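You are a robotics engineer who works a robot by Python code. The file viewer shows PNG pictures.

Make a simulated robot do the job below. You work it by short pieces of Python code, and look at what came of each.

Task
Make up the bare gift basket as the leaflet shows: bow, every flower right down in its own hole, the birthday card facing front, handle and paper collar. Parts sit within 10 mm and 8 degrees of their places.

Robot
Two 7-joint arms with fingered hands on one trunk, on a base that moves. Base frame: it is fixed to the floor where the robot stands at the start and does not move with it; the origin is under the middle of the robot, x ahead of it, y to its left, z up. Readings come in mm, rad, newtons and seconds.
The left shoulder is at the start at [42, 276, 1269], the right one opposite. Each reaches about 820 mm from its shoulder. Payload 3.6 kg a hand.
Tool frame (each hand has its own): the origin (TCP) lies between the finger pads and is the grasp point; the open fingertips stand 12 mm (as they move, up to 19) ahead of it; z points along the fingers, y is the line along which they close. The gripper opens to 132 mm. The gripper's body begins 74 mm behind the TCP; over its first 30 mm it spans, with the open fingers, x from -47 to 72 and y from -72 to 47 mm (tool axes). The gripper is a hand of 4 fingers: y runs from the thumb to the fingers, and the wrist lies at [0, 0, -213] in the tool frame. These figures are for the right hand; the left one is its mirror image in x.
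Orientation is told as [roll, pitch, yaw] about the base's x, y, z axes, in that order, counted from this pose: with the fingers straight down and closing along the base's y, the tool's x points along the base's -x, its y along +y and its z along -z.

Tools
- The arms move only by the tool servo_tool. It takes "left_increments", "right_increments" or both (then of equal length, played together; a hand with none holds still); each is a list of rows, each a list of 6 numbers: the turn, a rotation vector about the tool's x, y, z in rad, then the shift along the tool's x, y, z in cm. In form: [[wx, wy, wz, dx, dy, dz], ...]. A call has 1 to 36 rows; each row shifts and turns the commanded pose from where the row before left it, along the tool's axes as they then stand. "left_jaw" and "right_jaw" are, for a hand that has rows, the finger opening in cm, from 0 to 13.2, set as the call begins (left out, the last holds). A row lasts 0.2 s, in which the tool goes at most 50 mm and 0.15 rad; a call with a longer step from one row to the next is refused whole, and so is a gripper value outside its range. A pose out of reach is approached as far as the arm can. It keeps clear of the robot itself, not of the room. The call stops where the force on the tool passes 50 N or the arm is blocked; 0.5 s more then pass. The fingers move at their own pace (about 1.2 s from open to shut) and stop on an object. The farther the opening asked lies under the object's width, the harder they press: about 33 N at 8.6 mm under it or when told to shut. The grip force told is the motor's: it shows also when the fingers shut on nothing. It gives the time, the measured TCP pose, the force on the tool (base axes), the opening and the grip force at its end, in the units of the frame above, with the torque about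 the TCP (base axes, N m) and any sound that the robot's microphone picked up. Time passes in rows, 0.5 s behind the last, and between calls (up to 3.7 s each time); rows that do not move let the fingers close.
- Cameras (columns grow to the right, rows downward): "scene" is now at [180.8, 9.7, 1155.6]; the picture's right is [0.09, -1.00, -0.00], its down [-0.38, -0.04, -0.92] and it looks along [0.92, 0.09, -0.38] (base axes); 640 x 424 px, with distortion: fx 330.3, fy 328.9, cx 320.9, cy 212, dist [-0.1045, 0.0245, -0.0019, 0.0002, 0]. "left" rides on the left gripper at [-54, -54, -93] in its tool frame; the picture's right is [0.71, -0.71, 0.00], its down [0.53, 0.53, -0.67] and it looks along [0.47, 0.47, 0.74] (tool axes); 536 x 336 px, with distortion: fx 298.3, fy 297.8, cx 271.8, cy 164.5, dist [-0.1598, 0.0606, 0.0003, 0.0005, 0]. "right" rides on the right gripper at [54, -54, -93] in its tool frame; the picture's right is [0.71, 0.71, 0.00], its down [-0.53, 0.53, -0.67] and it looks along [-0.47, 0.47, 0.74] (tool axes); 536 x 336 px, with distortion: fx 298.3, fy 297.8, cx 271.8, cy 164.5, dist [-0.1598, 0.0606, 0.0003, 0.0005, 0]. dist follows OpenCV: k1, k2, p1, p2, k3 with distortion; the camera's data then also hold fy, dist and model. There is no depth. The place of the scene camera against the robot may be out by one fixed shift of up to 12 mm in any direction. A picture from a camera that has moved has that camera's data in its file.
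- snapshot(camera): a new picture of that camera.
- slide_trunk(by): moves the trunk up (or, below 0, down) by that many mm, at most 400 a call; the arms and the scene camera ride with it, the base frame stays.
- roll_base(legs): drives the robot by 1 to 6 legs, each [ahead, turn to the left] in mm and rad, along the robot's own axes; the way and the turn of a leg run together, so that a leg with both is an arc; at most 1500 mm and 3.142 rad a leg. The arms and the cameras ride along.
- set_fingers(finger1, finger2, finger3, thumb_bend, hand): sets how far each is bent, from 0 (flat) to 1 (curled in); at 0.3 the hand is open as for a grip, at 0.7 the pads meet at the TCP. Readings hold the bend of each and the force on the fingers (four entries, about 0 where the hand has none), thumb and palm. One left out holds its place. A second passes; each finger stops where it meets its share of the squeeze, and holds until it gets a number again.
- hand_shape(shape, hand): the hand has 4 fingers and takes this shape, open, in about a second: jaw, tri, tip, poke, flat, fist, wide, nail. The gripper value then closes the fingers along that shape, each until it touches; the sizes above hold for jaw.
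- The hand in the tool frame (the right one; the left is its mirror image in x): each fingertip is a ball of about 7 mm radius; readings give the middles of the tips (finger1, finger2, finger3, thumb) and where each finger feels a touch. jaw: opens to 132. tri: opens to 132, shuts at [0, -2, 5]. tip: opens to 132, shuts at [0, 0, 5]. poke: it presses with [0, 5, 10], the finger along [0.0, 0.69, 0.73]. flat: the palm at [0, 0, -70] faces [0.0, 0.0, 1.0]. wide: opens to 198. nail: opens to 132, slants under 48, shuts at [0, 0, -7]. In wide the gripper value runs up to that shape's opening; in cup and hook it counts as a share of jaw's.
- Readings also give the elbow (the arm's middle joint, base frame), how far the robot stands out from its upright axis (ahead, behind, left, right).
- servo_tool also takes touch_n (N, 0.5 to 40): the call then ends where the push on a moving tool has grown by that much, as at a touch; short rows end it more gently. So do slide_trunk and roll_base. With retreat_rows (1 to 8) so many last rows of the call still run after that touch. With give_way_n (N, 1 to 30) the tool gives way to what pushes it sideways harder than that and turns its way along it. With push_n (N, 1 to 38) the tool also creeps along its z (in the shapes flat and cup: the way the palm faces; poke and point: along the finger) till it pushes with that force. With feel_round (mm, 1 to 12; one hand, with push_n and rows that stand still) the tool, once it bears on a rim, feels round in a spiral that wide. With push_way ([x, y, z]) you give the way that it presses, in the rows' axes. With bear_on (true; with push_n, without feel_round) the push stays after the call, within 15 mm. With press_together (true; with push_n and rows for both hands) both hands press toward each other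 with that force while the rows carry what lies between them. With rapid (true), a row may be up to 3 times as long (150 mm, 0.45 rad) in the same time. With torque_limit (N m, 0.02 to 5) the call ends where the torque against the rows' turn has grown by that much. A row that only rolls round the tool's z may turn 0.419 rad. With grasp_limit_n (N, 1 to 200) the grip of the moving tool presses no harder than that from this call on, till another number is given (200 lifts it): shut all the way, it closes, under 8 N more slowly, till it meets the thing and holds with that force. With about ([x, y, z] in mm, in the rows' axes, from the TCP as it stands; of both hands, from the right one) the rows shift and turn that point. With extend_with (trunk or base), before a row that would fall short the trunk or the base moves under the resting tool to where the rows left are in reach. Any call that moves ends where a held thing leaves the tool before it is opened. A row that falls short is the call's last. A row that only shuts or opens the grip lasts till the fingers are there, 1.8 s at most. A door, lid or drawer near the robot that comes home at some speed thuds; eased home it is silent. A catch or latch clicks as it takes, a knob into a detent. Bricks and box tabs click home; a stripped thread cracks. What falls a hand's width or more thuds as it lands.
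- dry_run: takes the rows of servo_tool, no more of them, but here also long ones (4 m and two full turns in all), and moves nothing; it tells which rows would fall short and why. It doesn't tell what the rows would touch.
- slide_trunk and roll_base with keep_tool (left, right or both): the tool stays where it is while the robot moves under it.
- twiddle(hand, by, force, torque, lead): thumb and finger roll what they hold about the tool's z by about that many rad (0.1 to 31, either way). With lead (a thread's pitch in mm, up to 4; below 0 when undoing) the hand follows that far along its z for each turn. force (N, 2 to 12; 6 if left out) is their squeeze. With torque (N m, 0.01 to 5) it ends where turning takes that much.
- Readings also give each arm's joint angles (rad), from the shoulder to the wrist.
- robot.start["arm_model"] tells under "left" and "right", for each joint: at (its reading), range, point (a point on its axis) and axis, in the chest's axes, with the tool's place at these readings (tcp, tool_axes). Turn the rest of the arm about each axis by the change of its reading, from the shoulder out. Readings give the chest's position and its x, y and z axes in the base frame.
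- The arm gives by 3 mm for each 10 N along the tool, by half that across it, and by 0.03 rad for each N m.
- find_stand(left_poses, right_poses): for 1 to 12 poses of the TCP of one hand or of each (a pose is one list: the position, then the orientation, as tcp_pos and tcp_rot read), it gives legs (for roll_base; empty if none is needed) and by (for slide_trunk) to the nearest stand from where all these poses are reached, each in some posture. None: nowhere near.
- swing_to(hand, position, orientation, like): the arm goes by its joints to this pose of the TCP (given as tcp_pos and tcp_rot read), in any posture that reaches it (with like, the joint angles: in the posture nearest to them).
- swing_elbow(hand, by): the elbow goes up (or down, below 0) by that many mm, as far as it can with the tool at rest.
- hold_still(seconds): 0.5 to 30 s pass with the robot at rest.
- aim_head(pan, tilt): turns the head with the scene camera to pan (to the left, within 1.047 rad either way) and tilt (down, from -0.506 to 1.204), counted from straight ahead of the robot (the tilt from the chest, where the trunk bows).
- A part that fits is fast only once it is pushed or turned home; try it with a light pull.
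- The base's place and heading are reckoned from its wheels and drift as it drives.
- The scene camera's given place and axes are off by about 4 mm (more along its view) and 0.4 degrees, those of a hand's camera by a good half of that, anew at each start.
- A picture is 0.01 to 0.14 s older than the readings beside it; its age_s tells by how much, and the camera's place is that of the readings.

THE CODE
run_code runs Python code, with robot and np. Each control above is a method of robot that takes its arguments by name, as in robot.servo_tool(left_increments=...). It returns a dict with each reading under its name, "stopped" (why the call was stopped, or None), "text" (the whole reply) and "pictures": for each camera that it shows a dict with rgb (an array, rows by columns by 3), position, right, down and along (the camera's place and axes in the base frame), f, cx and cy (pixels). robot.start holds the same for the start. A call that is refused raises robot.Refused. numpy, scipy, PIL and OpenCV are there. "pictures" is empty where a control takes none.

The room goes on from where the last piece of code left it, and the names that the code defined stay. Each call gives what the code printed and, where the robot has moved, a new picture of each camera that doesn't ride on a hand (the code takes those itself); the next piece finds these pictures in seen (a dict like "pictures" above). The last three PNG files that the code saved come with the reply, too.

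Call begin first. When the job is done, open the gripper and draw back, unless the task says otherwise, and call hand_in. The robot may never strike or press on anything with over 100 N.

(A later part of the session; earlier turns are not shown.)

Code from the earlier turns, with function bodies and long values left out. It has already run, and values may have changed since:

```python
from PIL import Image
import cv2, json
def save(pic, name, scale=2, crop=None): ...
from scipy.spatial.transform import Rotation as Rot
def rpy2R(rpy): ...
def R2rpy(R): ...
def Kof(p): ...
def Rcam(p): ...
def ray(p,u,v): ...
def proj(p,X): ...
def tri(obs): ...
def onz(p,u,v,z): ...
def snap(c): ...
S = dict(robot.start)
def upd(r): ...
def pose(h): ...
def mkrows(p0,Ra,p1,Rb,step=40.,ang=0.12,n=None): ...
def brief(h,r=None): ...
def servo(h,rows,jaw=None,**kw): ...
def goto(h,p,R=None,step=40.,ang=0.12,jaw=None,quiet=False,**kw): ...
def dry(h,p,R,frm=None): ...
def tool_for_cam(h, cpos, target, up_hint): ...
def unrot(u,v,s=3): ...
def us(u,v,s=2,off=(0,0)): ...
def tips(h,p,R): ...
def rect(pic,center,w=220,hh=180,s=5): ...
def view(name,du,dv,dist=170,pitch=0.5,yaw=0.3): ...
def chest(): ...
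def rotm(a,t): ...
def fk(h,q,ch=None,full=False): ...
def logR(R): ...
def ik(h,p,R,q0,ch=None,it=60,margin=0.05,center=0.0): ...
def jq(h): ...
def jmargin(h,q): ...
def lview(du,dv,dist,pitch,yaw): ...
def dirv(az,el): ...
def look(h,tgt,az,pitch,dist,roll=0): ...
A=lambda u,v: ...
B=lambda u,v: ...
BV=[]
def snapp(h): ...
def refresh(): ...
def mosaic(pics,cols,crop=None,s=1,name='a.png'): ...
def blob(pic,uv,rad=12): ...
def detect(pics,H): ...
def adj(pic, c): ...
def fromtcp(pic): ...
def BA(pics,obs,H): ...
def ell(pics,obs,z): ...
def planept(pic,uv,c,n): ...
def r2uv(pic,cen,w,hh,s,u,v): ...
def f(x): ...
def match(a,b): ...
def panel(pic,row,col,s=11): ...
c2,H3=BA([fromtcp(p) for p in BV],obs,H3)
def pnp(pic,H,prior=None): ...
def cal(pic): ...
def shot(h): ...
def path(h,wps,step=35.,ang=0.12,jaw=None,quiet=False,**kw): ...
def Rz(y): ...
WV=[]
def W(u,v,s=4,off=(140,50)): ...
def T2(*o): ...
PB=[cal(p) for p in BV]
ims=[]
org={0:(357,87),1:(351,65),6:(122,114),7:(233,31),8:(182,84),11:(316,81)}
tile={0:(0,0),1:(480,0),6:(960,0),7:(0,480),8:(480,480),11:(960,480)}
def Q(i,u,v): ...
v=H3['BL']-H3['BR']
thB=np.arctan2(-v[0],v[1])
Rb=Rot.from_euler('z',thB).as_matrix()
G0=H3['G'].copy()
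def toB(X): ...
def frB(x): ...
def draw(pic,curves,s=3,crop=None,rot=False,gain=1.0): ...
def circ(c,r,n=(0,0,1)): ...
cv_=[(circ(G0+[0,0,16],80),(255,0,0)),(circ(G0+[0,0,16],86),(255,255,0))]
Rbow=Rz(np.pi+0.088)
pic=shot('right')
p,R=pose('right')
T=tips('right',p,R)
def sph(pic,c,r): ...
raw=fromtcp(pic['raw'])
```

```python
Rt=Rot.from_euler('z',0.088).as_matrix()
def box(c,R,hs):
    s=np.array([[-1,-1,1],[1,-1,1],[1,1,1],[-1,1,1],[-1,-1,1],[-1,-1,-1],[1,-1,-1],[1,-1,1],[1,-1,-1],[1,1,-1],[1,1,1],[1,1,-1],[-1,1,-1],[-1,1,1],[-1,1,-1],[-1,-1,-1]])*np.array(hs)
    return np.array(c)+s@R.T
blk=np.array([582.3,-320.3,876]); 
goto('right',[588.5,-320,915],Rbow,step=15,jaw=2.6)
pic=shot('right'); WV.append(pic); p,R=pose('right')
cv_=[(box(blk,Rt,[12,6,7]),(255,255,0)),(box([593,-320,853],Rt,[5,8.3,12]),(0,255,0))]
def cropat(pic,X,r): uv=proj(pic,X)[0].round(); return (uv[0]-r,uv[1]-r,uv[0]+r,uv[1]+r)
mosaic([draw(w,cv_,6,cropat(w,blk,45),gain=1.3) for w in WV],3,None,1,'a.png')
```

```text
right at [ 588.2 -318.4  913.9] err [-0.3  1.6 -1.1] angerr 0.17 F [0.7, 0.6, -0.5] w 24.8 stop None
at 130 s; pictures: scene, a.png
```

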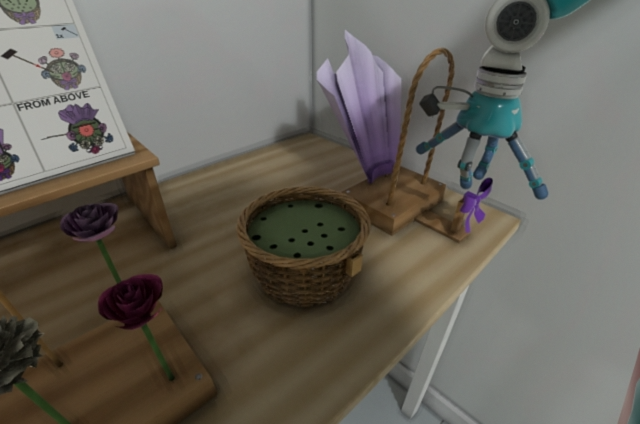

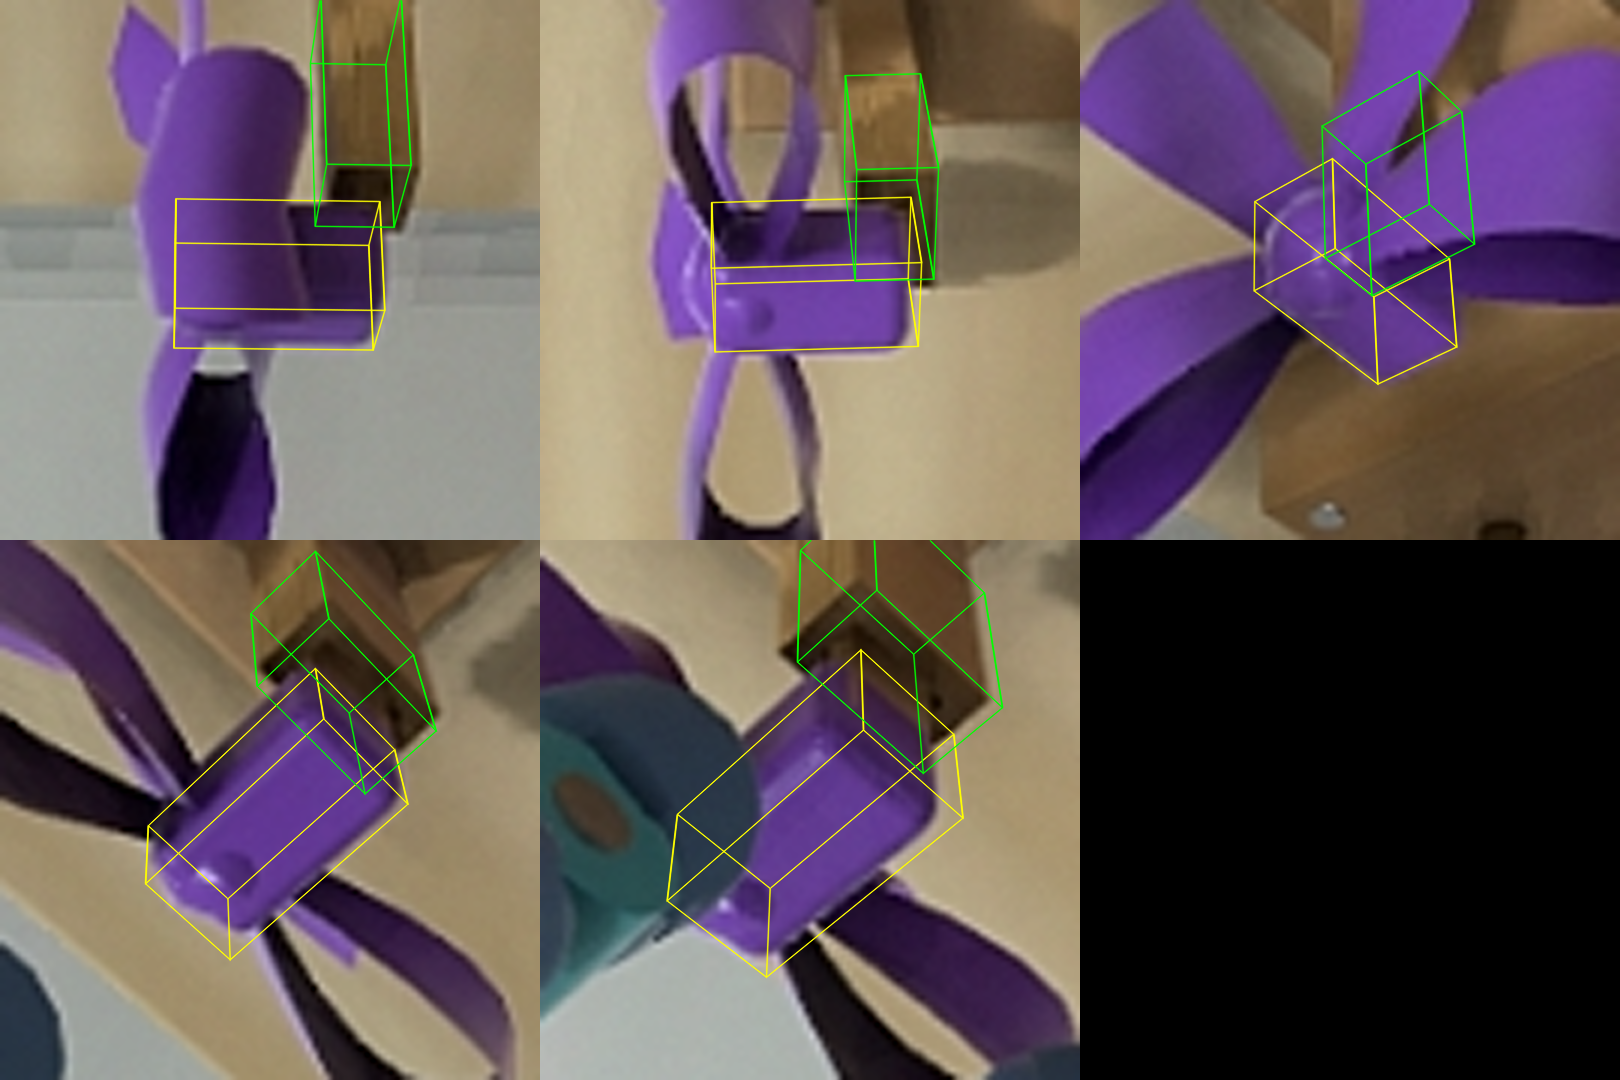

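```python
def rel(h,d,n=None,step=5.,jaw=None,tail=0,quiet=False,**kw):
    p,R=pose(h); d=np.array(d,float); n=n or int(max(1,np.ceil(np.linalg.norm(d)/step)))
    rows=[[0,0,0,*map(float,R.T@d/n/10)]]*n+[[0]*6]*tail
    r=servo(h,rows,jaw,**kw)
    if not quiet: print(h,'moved',(pose(h)[0]-p).round(1),'at',pose(h)[0],'F',S[h+'_wrist_force'],'ff',S[h+'_finger forces'],'w',S[h+'_width'],'g',S[h+'_grasp_force'],'stop',r['stopped'])
    return r
r=rel('right',[0,0,-32],step=3,touch_n=2.0); print(r['text'])
pic=shot('right'); save(pic,'a.png',4,(150,60,400,280))
```

```text
right moved [  1.3  -1.1 -33.3] at [ 589.4 -319.4  881. ] F [-0.6, -0.1, 0.0] ff [0.0, 0.2, 0.0, 0.1, 0.1, 0.0] w 25.2 g 0.1 stop None
time_s: 132.3
left_tcp_pos: [676.4, 469.8, 1261.2]
left_tcp_rot: [0.0, 0.004, 0.091]
left_wrist_force: [0.0, 0.2, -0.4]
left_ft_torque: [0.01, -0.01, 0.02]
left_width: 131.8
left_grasp_force: 0.0
left_shape: jaw
left_bend: [0.3, 0.3, 0.3, 0.27]
left_finger forces: [0.0, 0.1, 0.1, 0.0, 0.0, 0.0]
left_fingertips: [[-71.5, -0.8, 5.7], [-0.2, 72.0, 5.1], [71.9, 0.1, 6.0], [0.2, -72.7, 4.1]]
left_joint angles: [1.958, 1.087, -1.499, 1.515, -1.094, 1.707, -0.735]
left_elbow: [451.0, 643.1, 1424.1]
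right_tcp_pos: [589.4, -319.4, 881.0]
right_tcp_rot: [0.001, 0.001, -3.051]
right_wrist_force: [-0.6, -0.1, 0.0]
right_ft_torque: [0.03, 0.02, 0.02]
right_width: 25.2
right_grasp_force: 0.1
right_shape: tip
right_bend: [0.05, 0.62, 0.06, 0.63]
right_finger forces: [0.0, 0.2, 0.0, 0.1, 0.1, 0.0]
right_fingertips: [[95.5, 0.7, -9.1], [0.2, 19.5, 4.9], [-95.6, -0.3, -9.4], [0.4, -19.2, 5.7]]
right_joint angles: [1.288, 1.646, -2.066, 1.847, -1.543, 0.703, -1.187]
right_elbow: [407.9, -379.5, 1317.6]
right joints allow a turn about the tool's z of: [4.189, -1.745]
trunk travel left (down, up): [-526.0, 150.0]
robot x, y, heading: [228.9, 185.4, 0.09]
stands out: [553.0, 250.0, 512.0, 643.0]
chest position: [230.0, 182.5, 1251.7]
chest axes: [[0.9958, 0.0913, -0.0071], [-0.0913, 0.9958, 0.0], [0.0071, 0.0007, 1.0]]
head pan, tilt: [-0.75, 0.602]
at 133 s; pictures: scene, a.png
```

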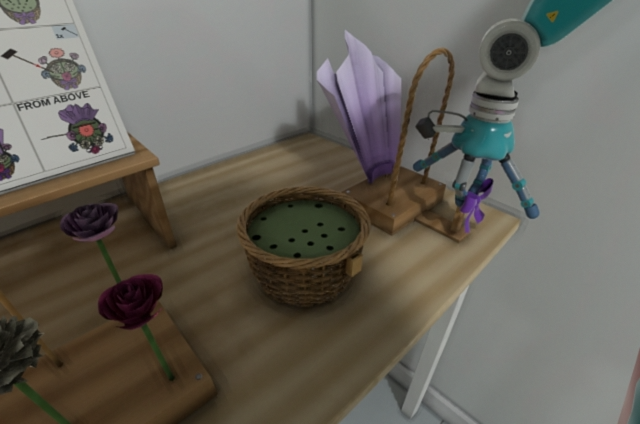

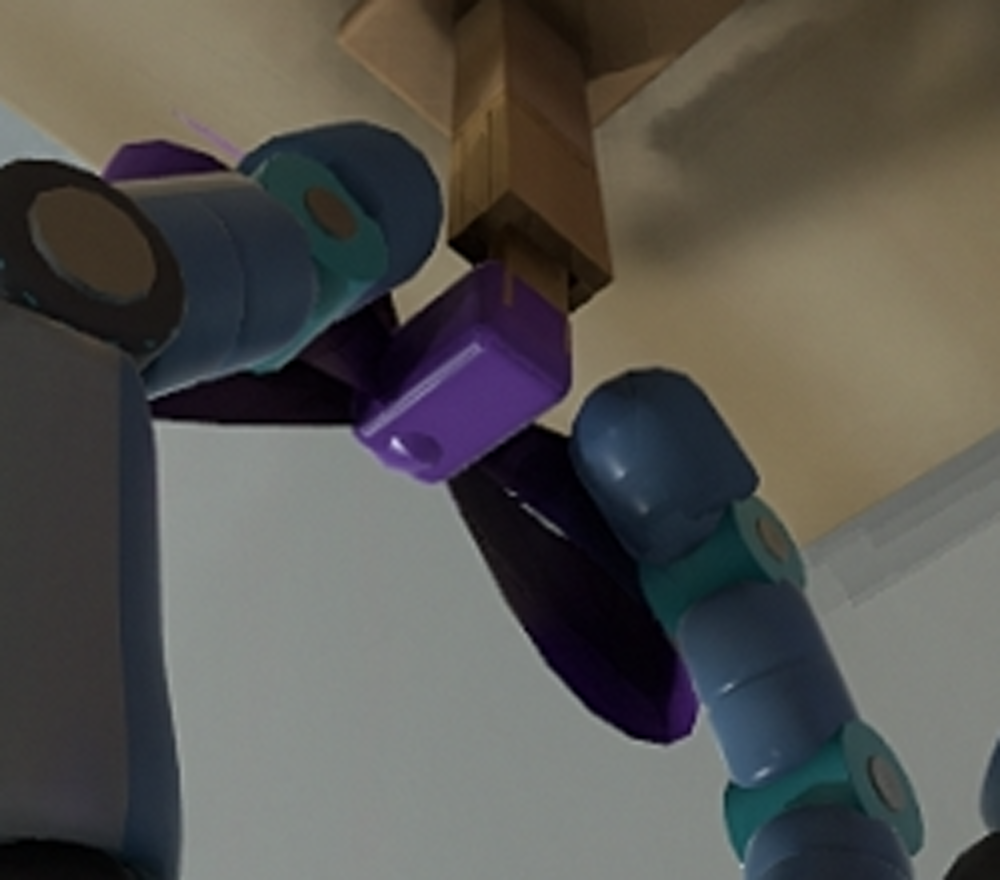

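```python
rel('right',[-1.5,0,1],step=3)
r=servo('right',[[0]*6]*8,0.0,grasp_limit_n=12); brief('right'); print(S['right_fingertips'],S['right_finger forces'])
pa=shot('right')
for i in range(3): rel('right',[0,0,5],step=2.5,tail=2)
rel('right',[0,0,25],step=4,tail=2)
pb=shot('right'); mosaic([pa,pb],2,(150,20,400,280),3,'a.png')
```

```text
right moved [-0.7  0.1  3.6] at [ 588.8 -319.4  884.6] F [0.9, 0.7, -1.3] ff [0.0, 1.0, 0.1, 0.1, 0.5, 0.0] w 25.3 g 0.1 stop None
right pos [ 587.7 -319.   881.6] rot [ 0.001  0.002 -3.05 ] F [0.9, 1.5, 1.2] w 10.2 g 5.8 stopped: None
[[86.1, 0.4, -0.7], [-0.3, 12.9, 5.0], [-80.6, -0.9, 1.8], [-0.2, -9.8, 4.8]] [0.0, 5.3, 0.1, 0.0, 5.8, 0.0]
right moved [ 0.1 -0.9  6.7] at [ 587.8 -319.9  888.3] F [-0.3, 0.2, -1.1] ff [0.0, 5.0, 0.0, 0.0, 5.4, 0.1] w 9.9 g 5.2 stop None
right moved [-0.4  0.6  4.6] at [ 587.4 -319.3  892.9] F [0.3, 0.2, -0.3] ff [0.0, 5.2, 0.0, 0.0, 5.0, 0.0] w 10.4 g 5.4 stop None
right moved [-0.2 -0.3  7.9] at [ 587.2 -319.6  900.8] F [-1.0, 0.2, 0.3] ff [0.1, 5.1, 0.0, 0.0, 5.3, 0.1] w 10.4 g 5.3 stop None
right moved [ 1.4  0.2 23.2] at [ 588.6 -319.4  924. ] F [0.1, -0.7, 0.2] ff [0.0, 5.3, 0.1, 0.1, 5.0, 0.1] w 10.4 g 5.6 stop None
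at 142 s; pictures: scene, a.png
```

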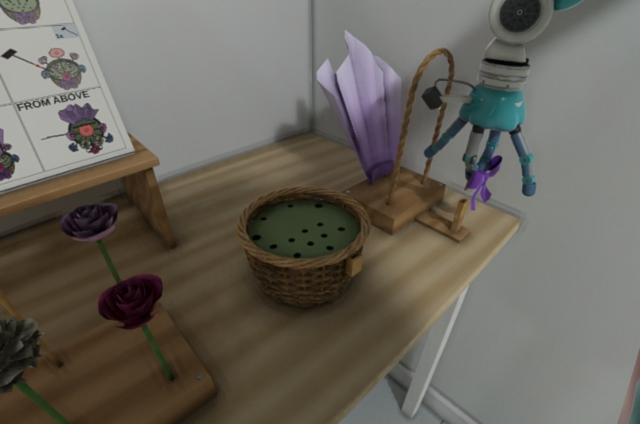

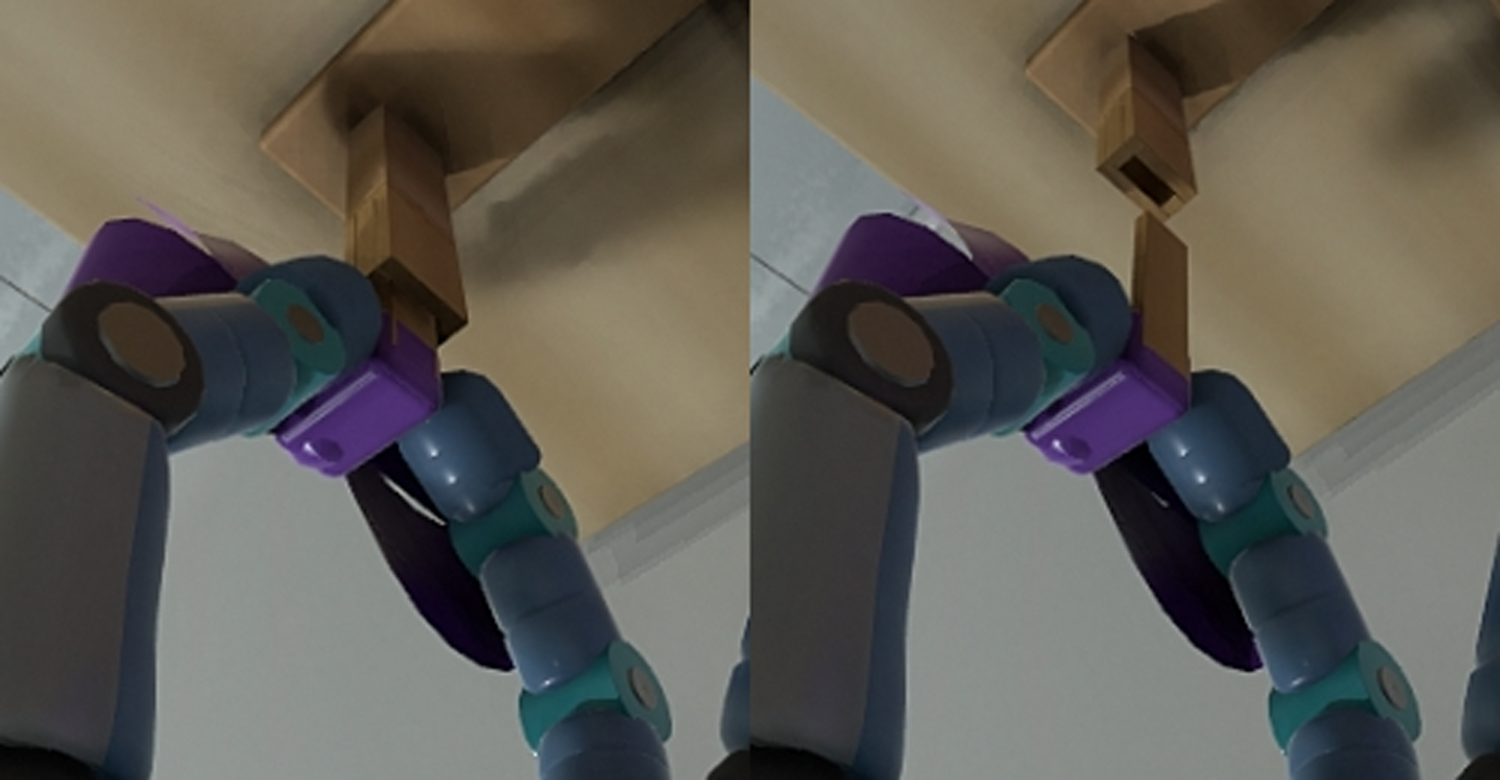

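```python
pk=frB([-88.6,0.2,13.3]); print(pk)
Rbow2=Rz(np.pi+thB)
path('right',[([575,-310,985],Rbow),([570,-72,985],Rbow2),(pk+Rb@[-5.3,1.0,59],Rbow2)],step=20)
pc=shot('right')
def rect3(c,R,hx,hy): return np.array(c)+np.array([[-hx,-hy,0],[hx,-hy,0],[hx,hy,0],[-hx,hy,0],[-hx,-hy,0]])@R.T
ps=np.array([593,-320,865.])
Image.fromarray(np.hstack([draw(pb,[(rect3(ps,Rt,1.8,5.6),(0,255,0)),(rect3(ps,Rt,4.7,8.3),(0,255,0))],8,(235,45,325,165),gain=1.4),draw(pc,[(rect3(pk,Rb,1.8,5.6),(0,255,0)),(rect3(pk,Rb,4.7,8.3),(0,255,0))],8,(235,45,325,165),gain=1.4)])).save('a.png')
```

```text
[583.44  -70.493 892.511]
right at [578.7 -70.7 949.4] err [ 0.6 -0.7 -2.1] angerr 0.37 F [0.1, -0.1, -0.6] w 10.3 stop None q [ 1.52  1.26 -1.9   2.29 -1.79  1.02 -0.23]
at 146 s; pictures: scene, a.png
```

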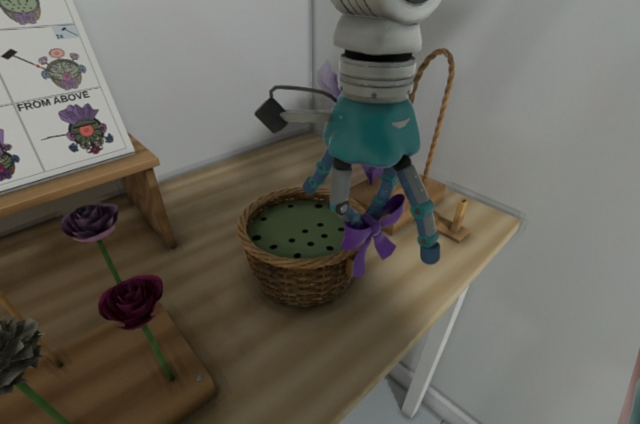

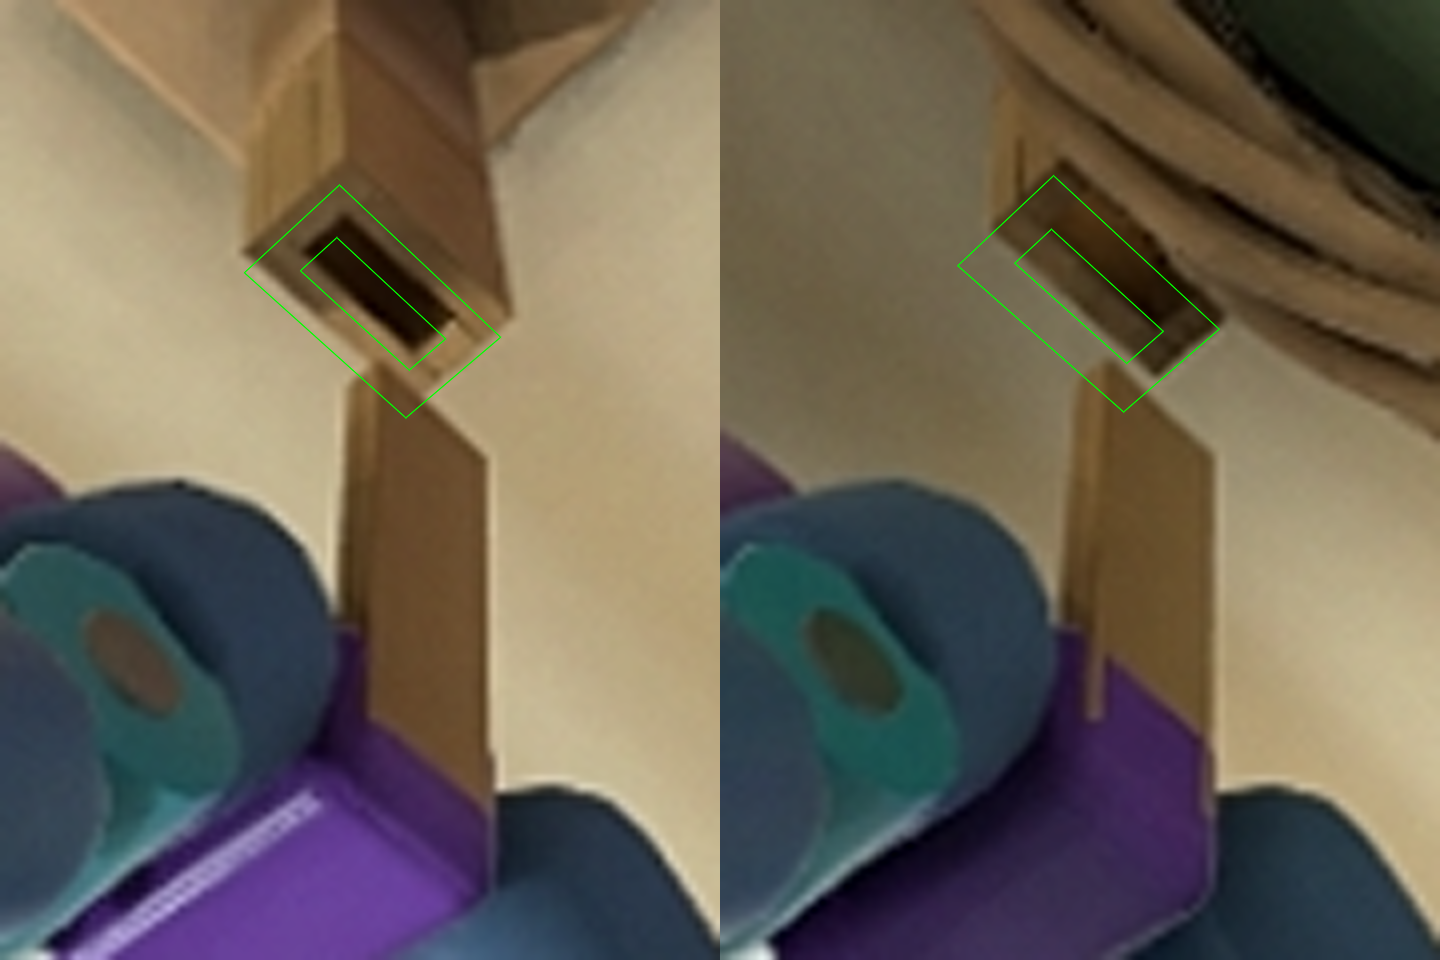

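```python
def P8(u,v): return us(u,v,8,(235,45))
# post opening corners in pb on z=865
cs_=[onz(pb,*P8(*a),865) for a in [(343,215),(457,317),(415,348),(302,252)]]; pc0=np.mean(cs_,0); print([ (Rt.T@(c-pc0)).round(1) for c in cs_],pc0)
for z in (880,883,886,889):
    print(z,[(Rt.T@(onz(pb,*P8(*a),z)-pc0)).round(1) for a in [(378,358),(487,458),(347,380)]])
oc=[onz(pc,*P8(a[0]-720,a[1]),892.5) for a in [(993,225),(1155,375)]]; ob=[onz(pb,*P8(*a),865) for a in [(245,250),(415,395)]]
print(np.mean(oc,0)-pc['tcp'][0],np.mean(ob,0)-pb['tcp'][0])
o,e,n=pnp(pc,H3,prior=0.004); print(n,e,o['position']-pc['position'])
save(pc,'a.png',2)
```

```text
[array([1.8, 5.6, 0. ]), array([ 2.1, -5.8,  0. ]), array([-1.7, -5.5,  0. ]), array([-2.2,  5.6,  0. ])] [ 594.392 -319.029  865.   ]
880 [array([ 1. ,  1.9, 15. ]), array([ 1. , -8.7, 15. ]), array([-1.6,  2.2, 15. ])]
883 [array([ 2.1,  3.1, 18. ]), array([ 2. , -7.3, 18. ]), array([-0.5,  3.4, 18. ])]
886 [array([ 3.1,  4.4, 21. ]), array([ 3.1, -5.8, 21. ]), array([ 0.6,  4.6, 21. ])]
889 [array([ 4.1,  5.6, 24. ]), array([ 4.1, -4.4, 24. ]), array([ 1.7,  5.8, 24. ])]
[  4.395   1.148 -56.5  ] [  1.359   0.119 -58.8  ]
2 0.002836359416575724 [-2.955 -0.109  1.848]
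at 146 s; pictures: a.png
```

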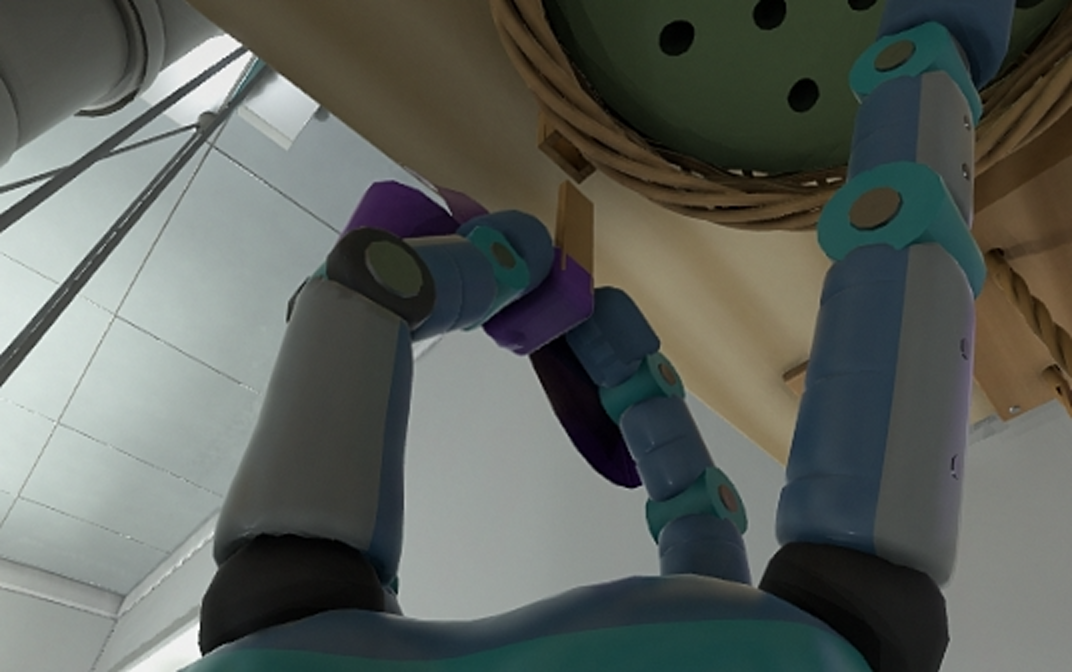

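```python
rel('right',[1.4,2.1,-14],step=4,touch_n=1.5,tail=0)
pd_=shot('right'); save(np.clip(pd_['rgb']*1.6,0,255).astype(np.uint8),'a.png',14,(255,60,320,130))
```

```text
right moved [  2.2   3.  -13.4] at [580.3 -68.3 935.6] F [0.0, -0.2, 0.6] ff [0.0, 5.4, 0.0, 0.0, 5.3, 0.1] w 10.9 g 5.0 stop None
at 148 s; pictures: scene, a.png
```

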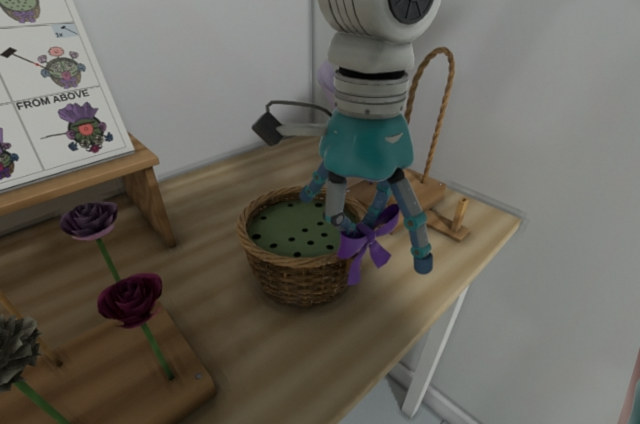

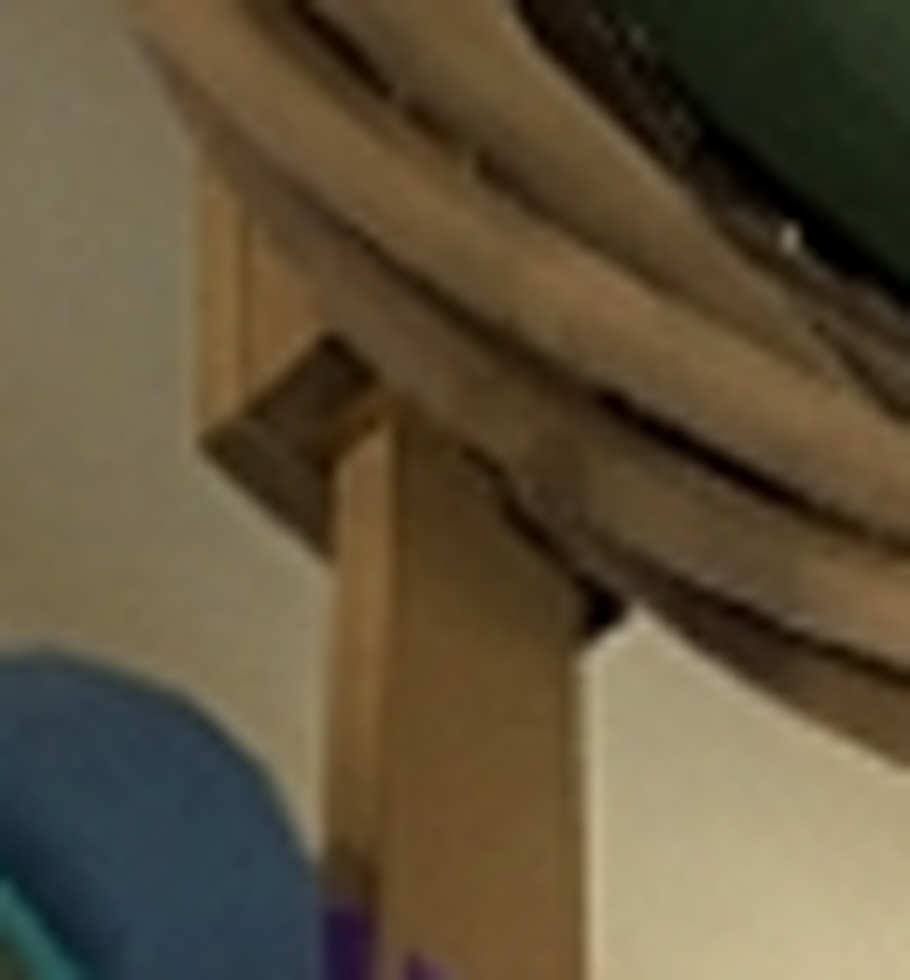

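```python
rel('right',[0,0.2,-10],step=1.0,touch_n=1.5)
pd_=shot('right'); brief('right'); save(np.clip(pd_['rgb']*1.6,0,255).astype(np.uint8),'a.png',10,(245,55,335,165))
```

```text
right moved [-0.2 -0.2 -9.1] at [580.  -68.3 926.5] F [-0.5, 0.5, 1.7] ff [0.1, 5.3, 0.0, 0.0, 5.3, 0.0] w 11.7 g 5.4 stop stopped in row 11 (right hand): the force on the tool changed by as much as was asked; the commanded pose now lies on the row's line, as far along as the tool got
right pos [580.1 -68.4 926.5] rot [ 0.002  0.001 -3.051] F [-1.1, -0.9, 0.7] w 11.7 g 5.8 stopped: None
at 152 s; pictures: scene, a.png
```

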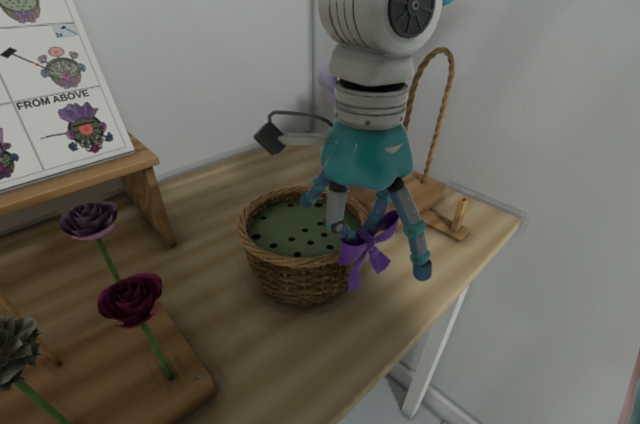

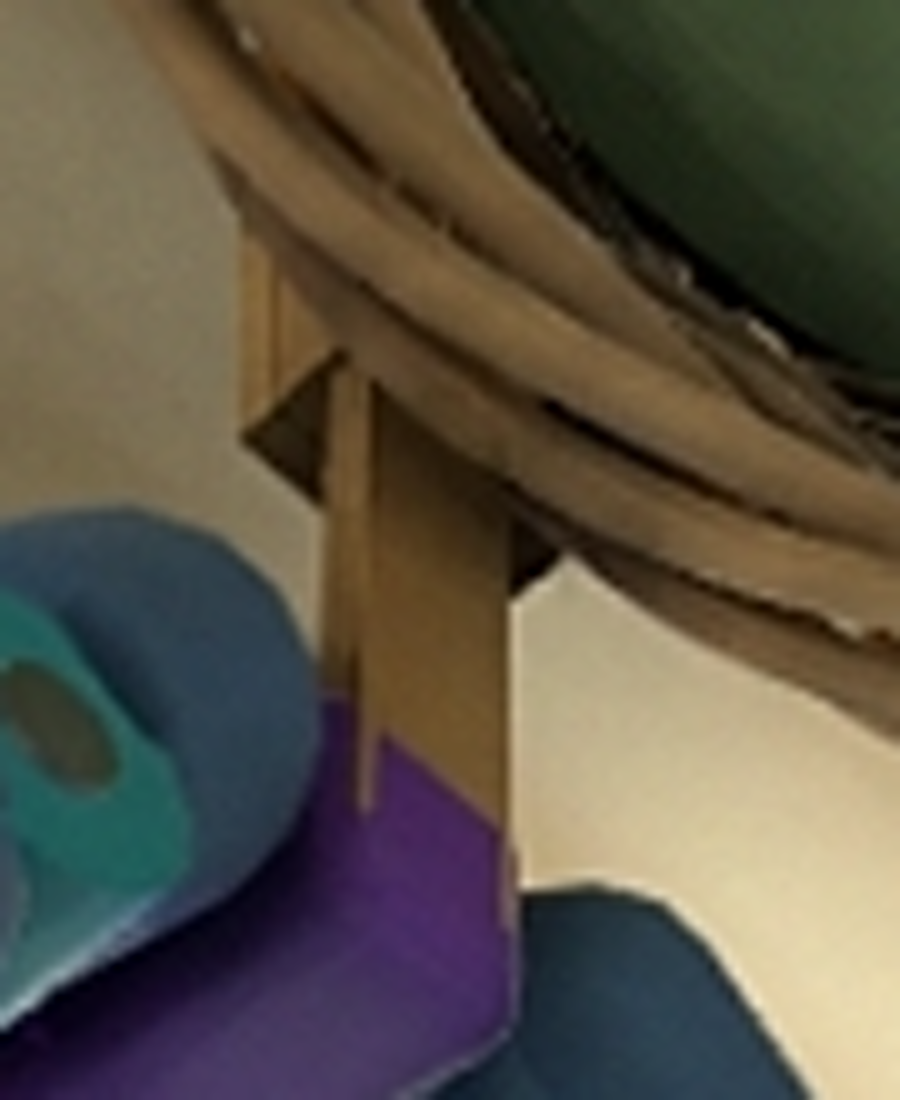

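```python
rel('right',[0,0,2],step=2)
rel('right',Rb@[-2.5,-2.2,0],step=2,tail=1)
p1=shot('right')
rel('right',[0,0,-7],step=1.0,touch_n=1.5)
p2=shot('right'); brief('right'); mosaic([np.clip(p['rgb']*1.6,0,255).astype(np.uint8) for p in (p1,p2)],2,(250,60,330,150),10,'a.png')
```

```text
right moved [ 0.5 -0.1  2.6] at [580.6 -68.5 929.1] F [0.5, -0.2, 0.4] ff [0.0, 5.1, 0.1, 0.0, 4.9, 0.0] w 11.0 g 5.4 stop None
right moved [-2.6 -1.  -0.8] at [578.  -69.5 928.3] F [-0.1, 0.7, -1.0] ff [0.0, 5.1, 0.0, 0.1, 5.1, 0.0] w 11.1 g 5.5 stop None
right moved [-0.7 -0.3 -6.3] at [577.3 -69.8 922. ] F [-0.2, -0.7, 0.4] ff [0.0, 5.1, 0.1, 0.1, 5.0, 0.0] w 11.1 g 5.2 stop None
right pos [577.4 -69.7 922.1] rot [ 0.002  0.001 -3.051] F [-0.5, -0.6, -0.2] w 11.1 g 5.3 stopped: None
at 156 s; pictures: scene, a.png
```

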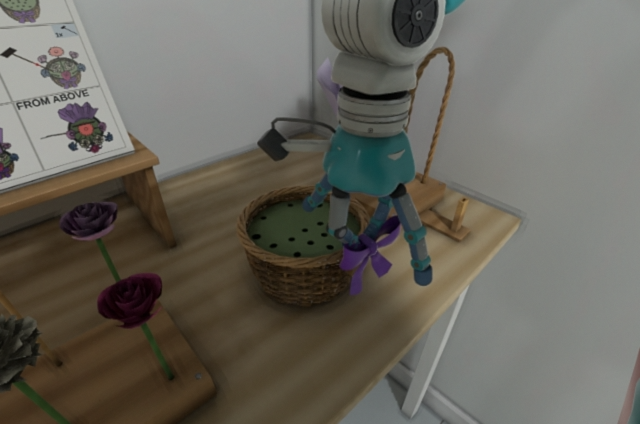

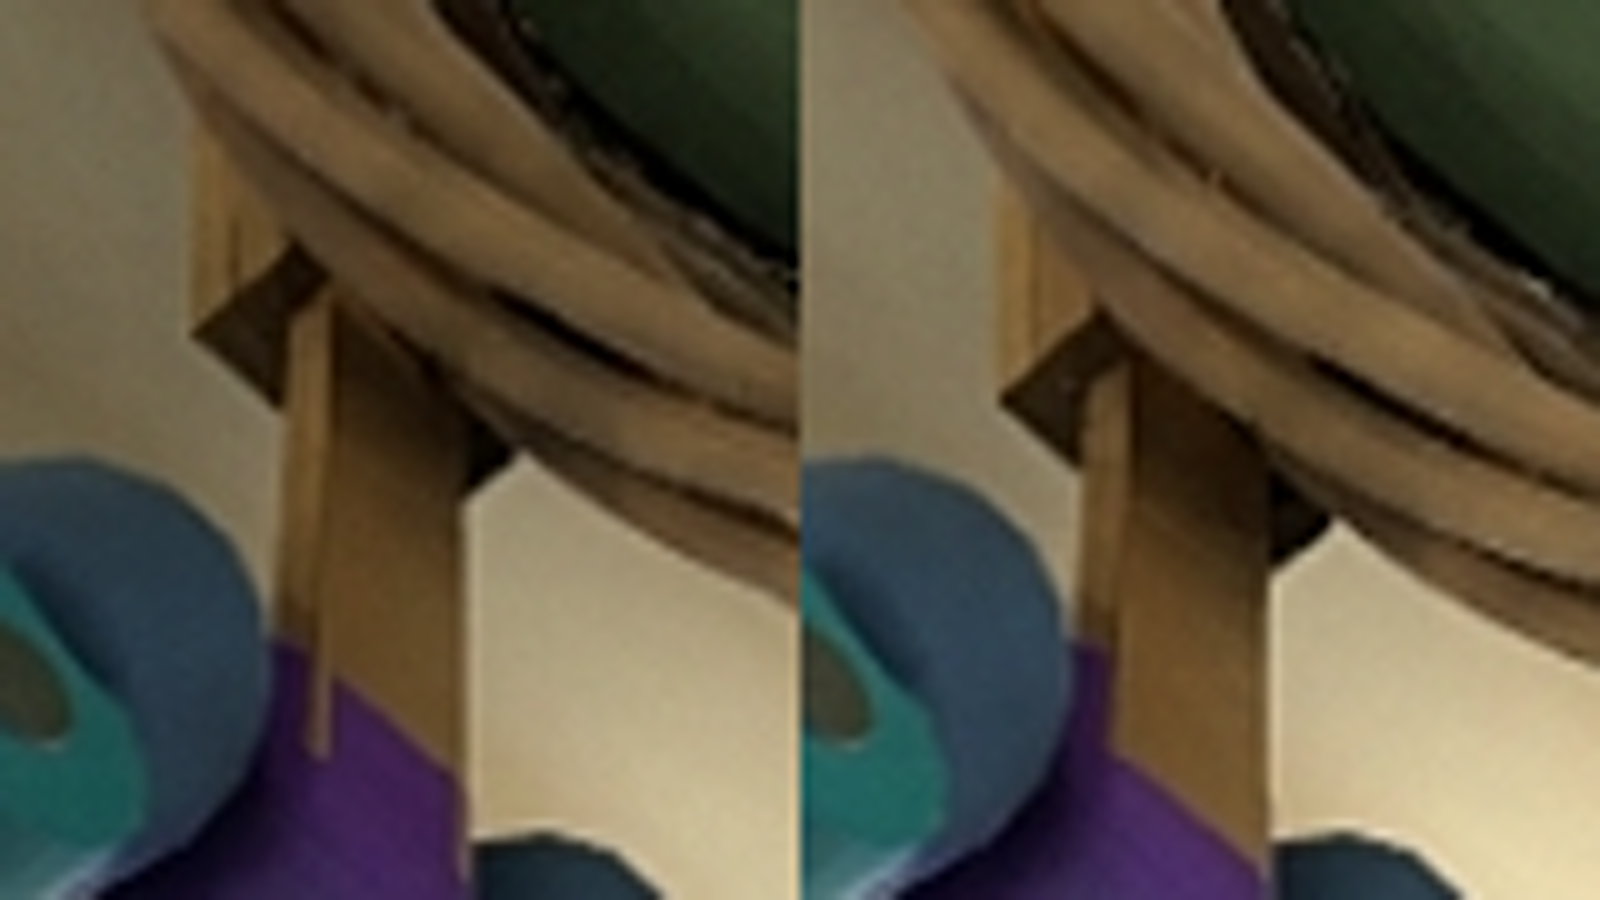

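```python
r=rel('right',[0,0,-17],step=1.5,touch_n=2.5)
p2=shot('right'); brief('right'); mosaic([np.clip(p['rgb']*1.5,0,255).astype(np.uint8) for p in (pa,p2)],2,(220,60,360,200),6,'a.png')
```

```text
right moved [ 0.7 -0.5 -6.2] at [578.1 -70.2 915.9] F [1.8, 0.5, 0.6] ff [0.0, 7.5, 0.0, 0.0, 7.2, 0.0] w 10.5 g 6.9 stop stopped in row 6 (right hand): the force on the tool changed by as much as was asked; the commanded pose now lies on the row's line, as far along as the tool got
right pos [578.1 -70.5 915.7] rot [ 0.002  0.001 -3.051] F [1.1, 0.2, 1.9] w 11.7 g 5.2 stopped: None
at 158 s; pictures: scene, a.png
```

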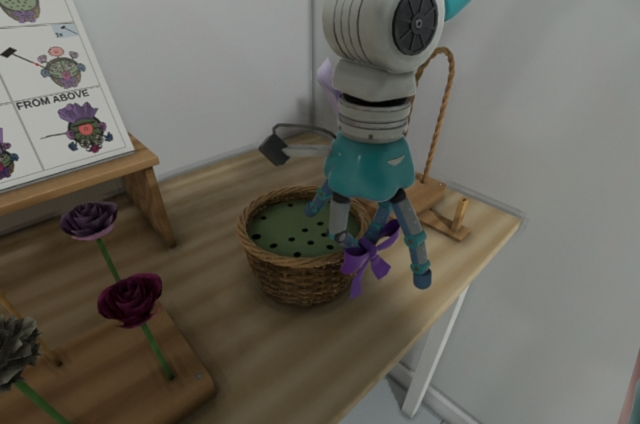

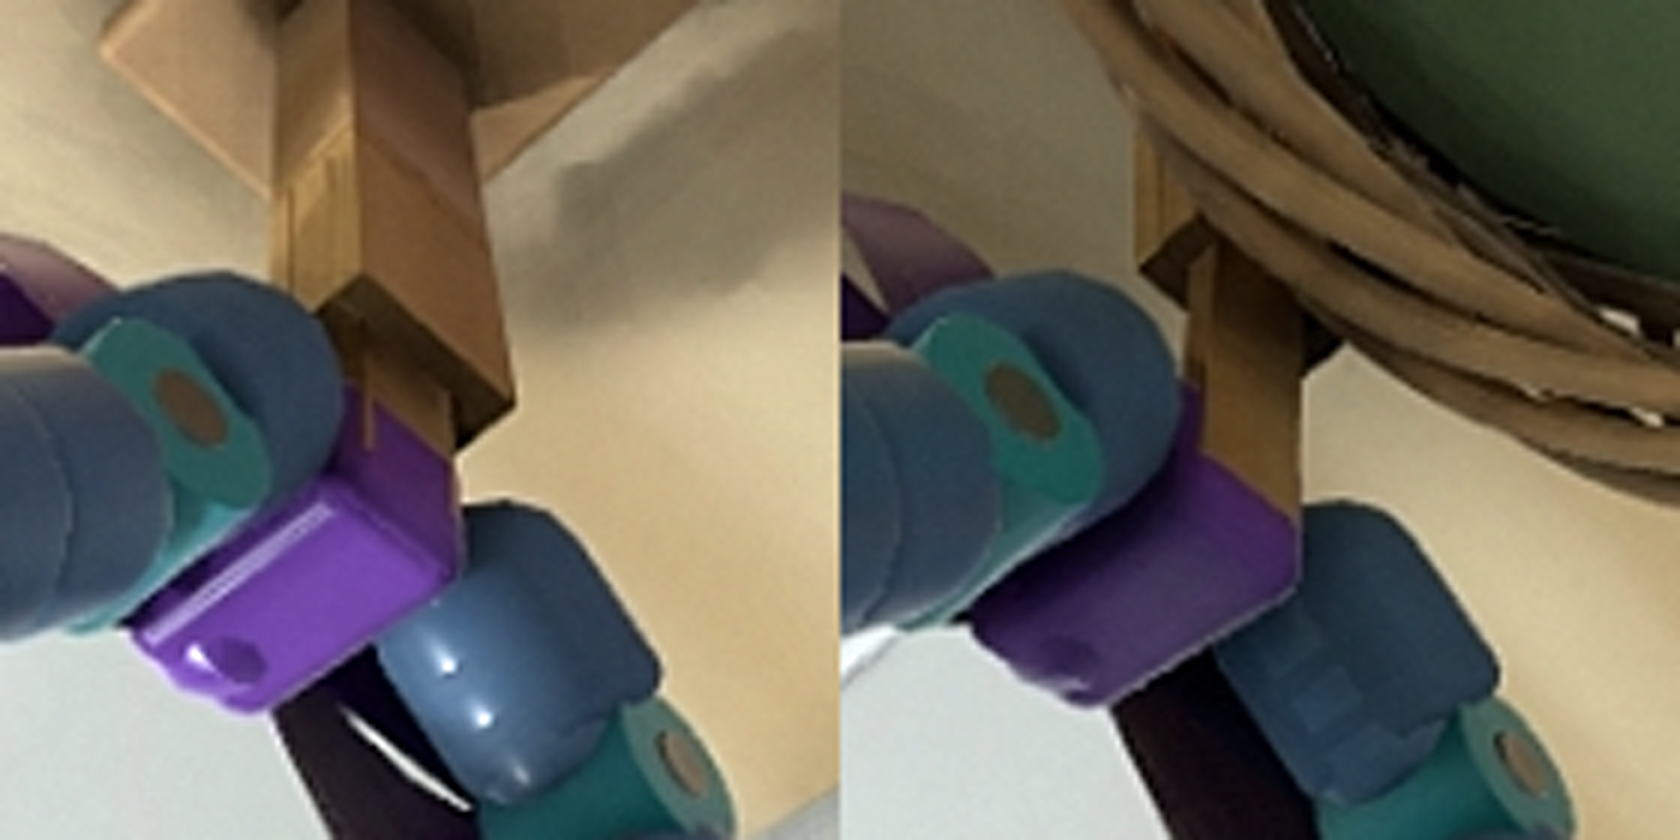

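```python
rel('right',[0.7,0.1,0],step=2,tail=2)
r=rel('right',[0,0,-10],step=1.0,touch_n=3.0)
p2=shot('right'); brief('right'); mosaic([np.clip(p['rgb']*1.5,0,255).astype(np.uint8) for p in (pa,p2)],2,(220,60,360,200),6,'a.png')
```

```text
right moved [-1.  -0.4  0.2] at [577.1 -70.9 915.9] F [0.5, -0.3, -0.3] ff [0.0, 5.5, 0.0, 0.0, 5.0, 0.0] w 11.0 g 5.3 stop None
right moved [ 1.   1.2 -1. ] at [578.1 -69.7 914.9] F [0.4, -0.2, 1.1] ff [0.0, 9.0, 0.0, 0.0, 8.1, 0.0] w 10.4 g 9.1 stop stopped in row 4 (right hand): the force on the tool changed by as much as was asked; the commanded pose now lies on the row's line, as far along as the tool got
right pos [578.  -69.9 914.7] rot [ 0.004  0.001 -3.051] F [0.5, -0.1, 0.0] w 11.4 g 6.2 stopped: None
at 161 s; pictures: scene, a.png
```

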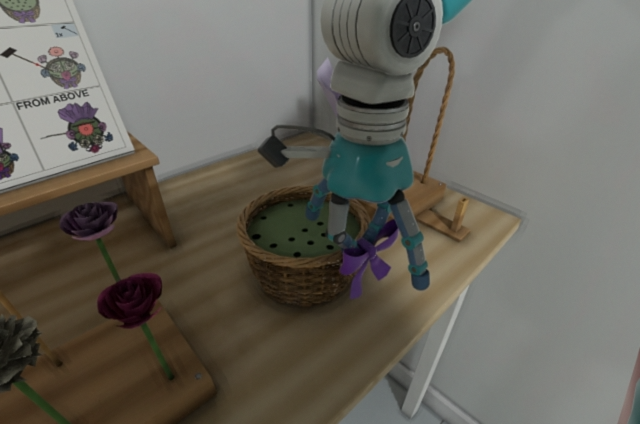

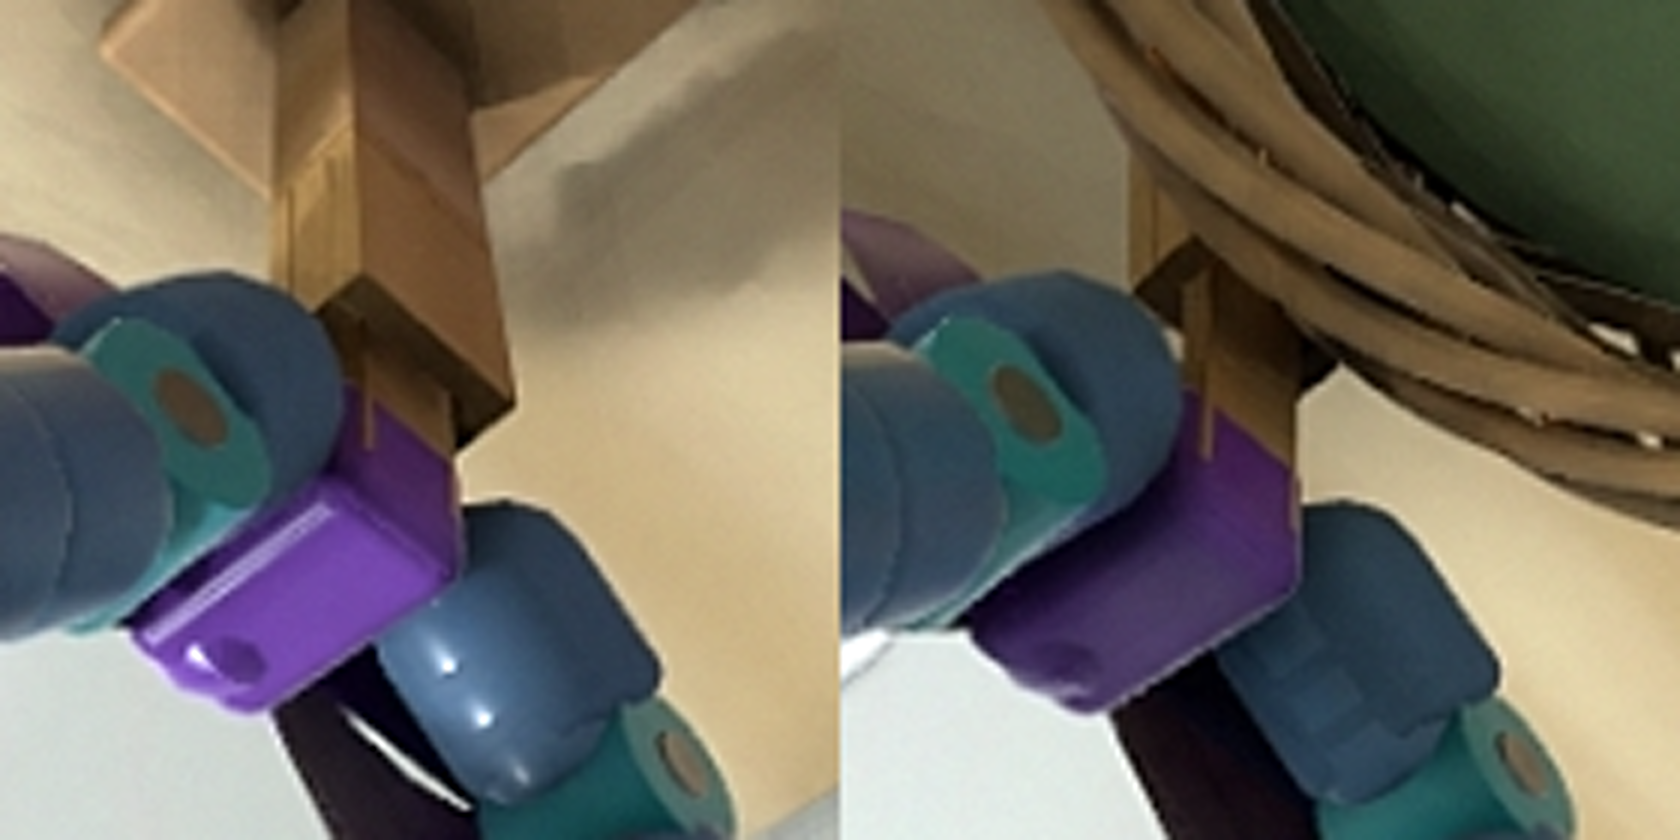

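```python
sa=snap('scene')
r=rel('right',[0,0,-7],step=1.0,touch_n=6.0)
p2=shot('right'); brief('right'); mosaic([np.clip(p['rgb']*1.5,0,255).astype(np.uint8) for p in (pa,p2)],2,(220,60,360,200),6,'a.png')
sb=snap('scene'); mosaic([sa,sb],2,(220,170,440,320),3.5,'b.png')
```

```text
right moved [ 0.9 -0.6 -3.3] at [578.9 -70.5 911.4] F [1.5, 0.2, 1.2] ff [0.0, 12.4, 0.0, 0.0, 11.8, 0.1] w 11.8 g 11.9 stop stopped in row 7 (right hand): the force on the tool changed by as much as was asked; the commanded pose now lies on the row's line, as far along as the tool got
right pos [578.8 -70.5 911.4] rot [ 0.002  0.001 -3.051] F [2.0, 1.3, 1.9] w 11.8 g 12.0 stopped: None
at 163 s; pictures: scene, a.png, b.png
```

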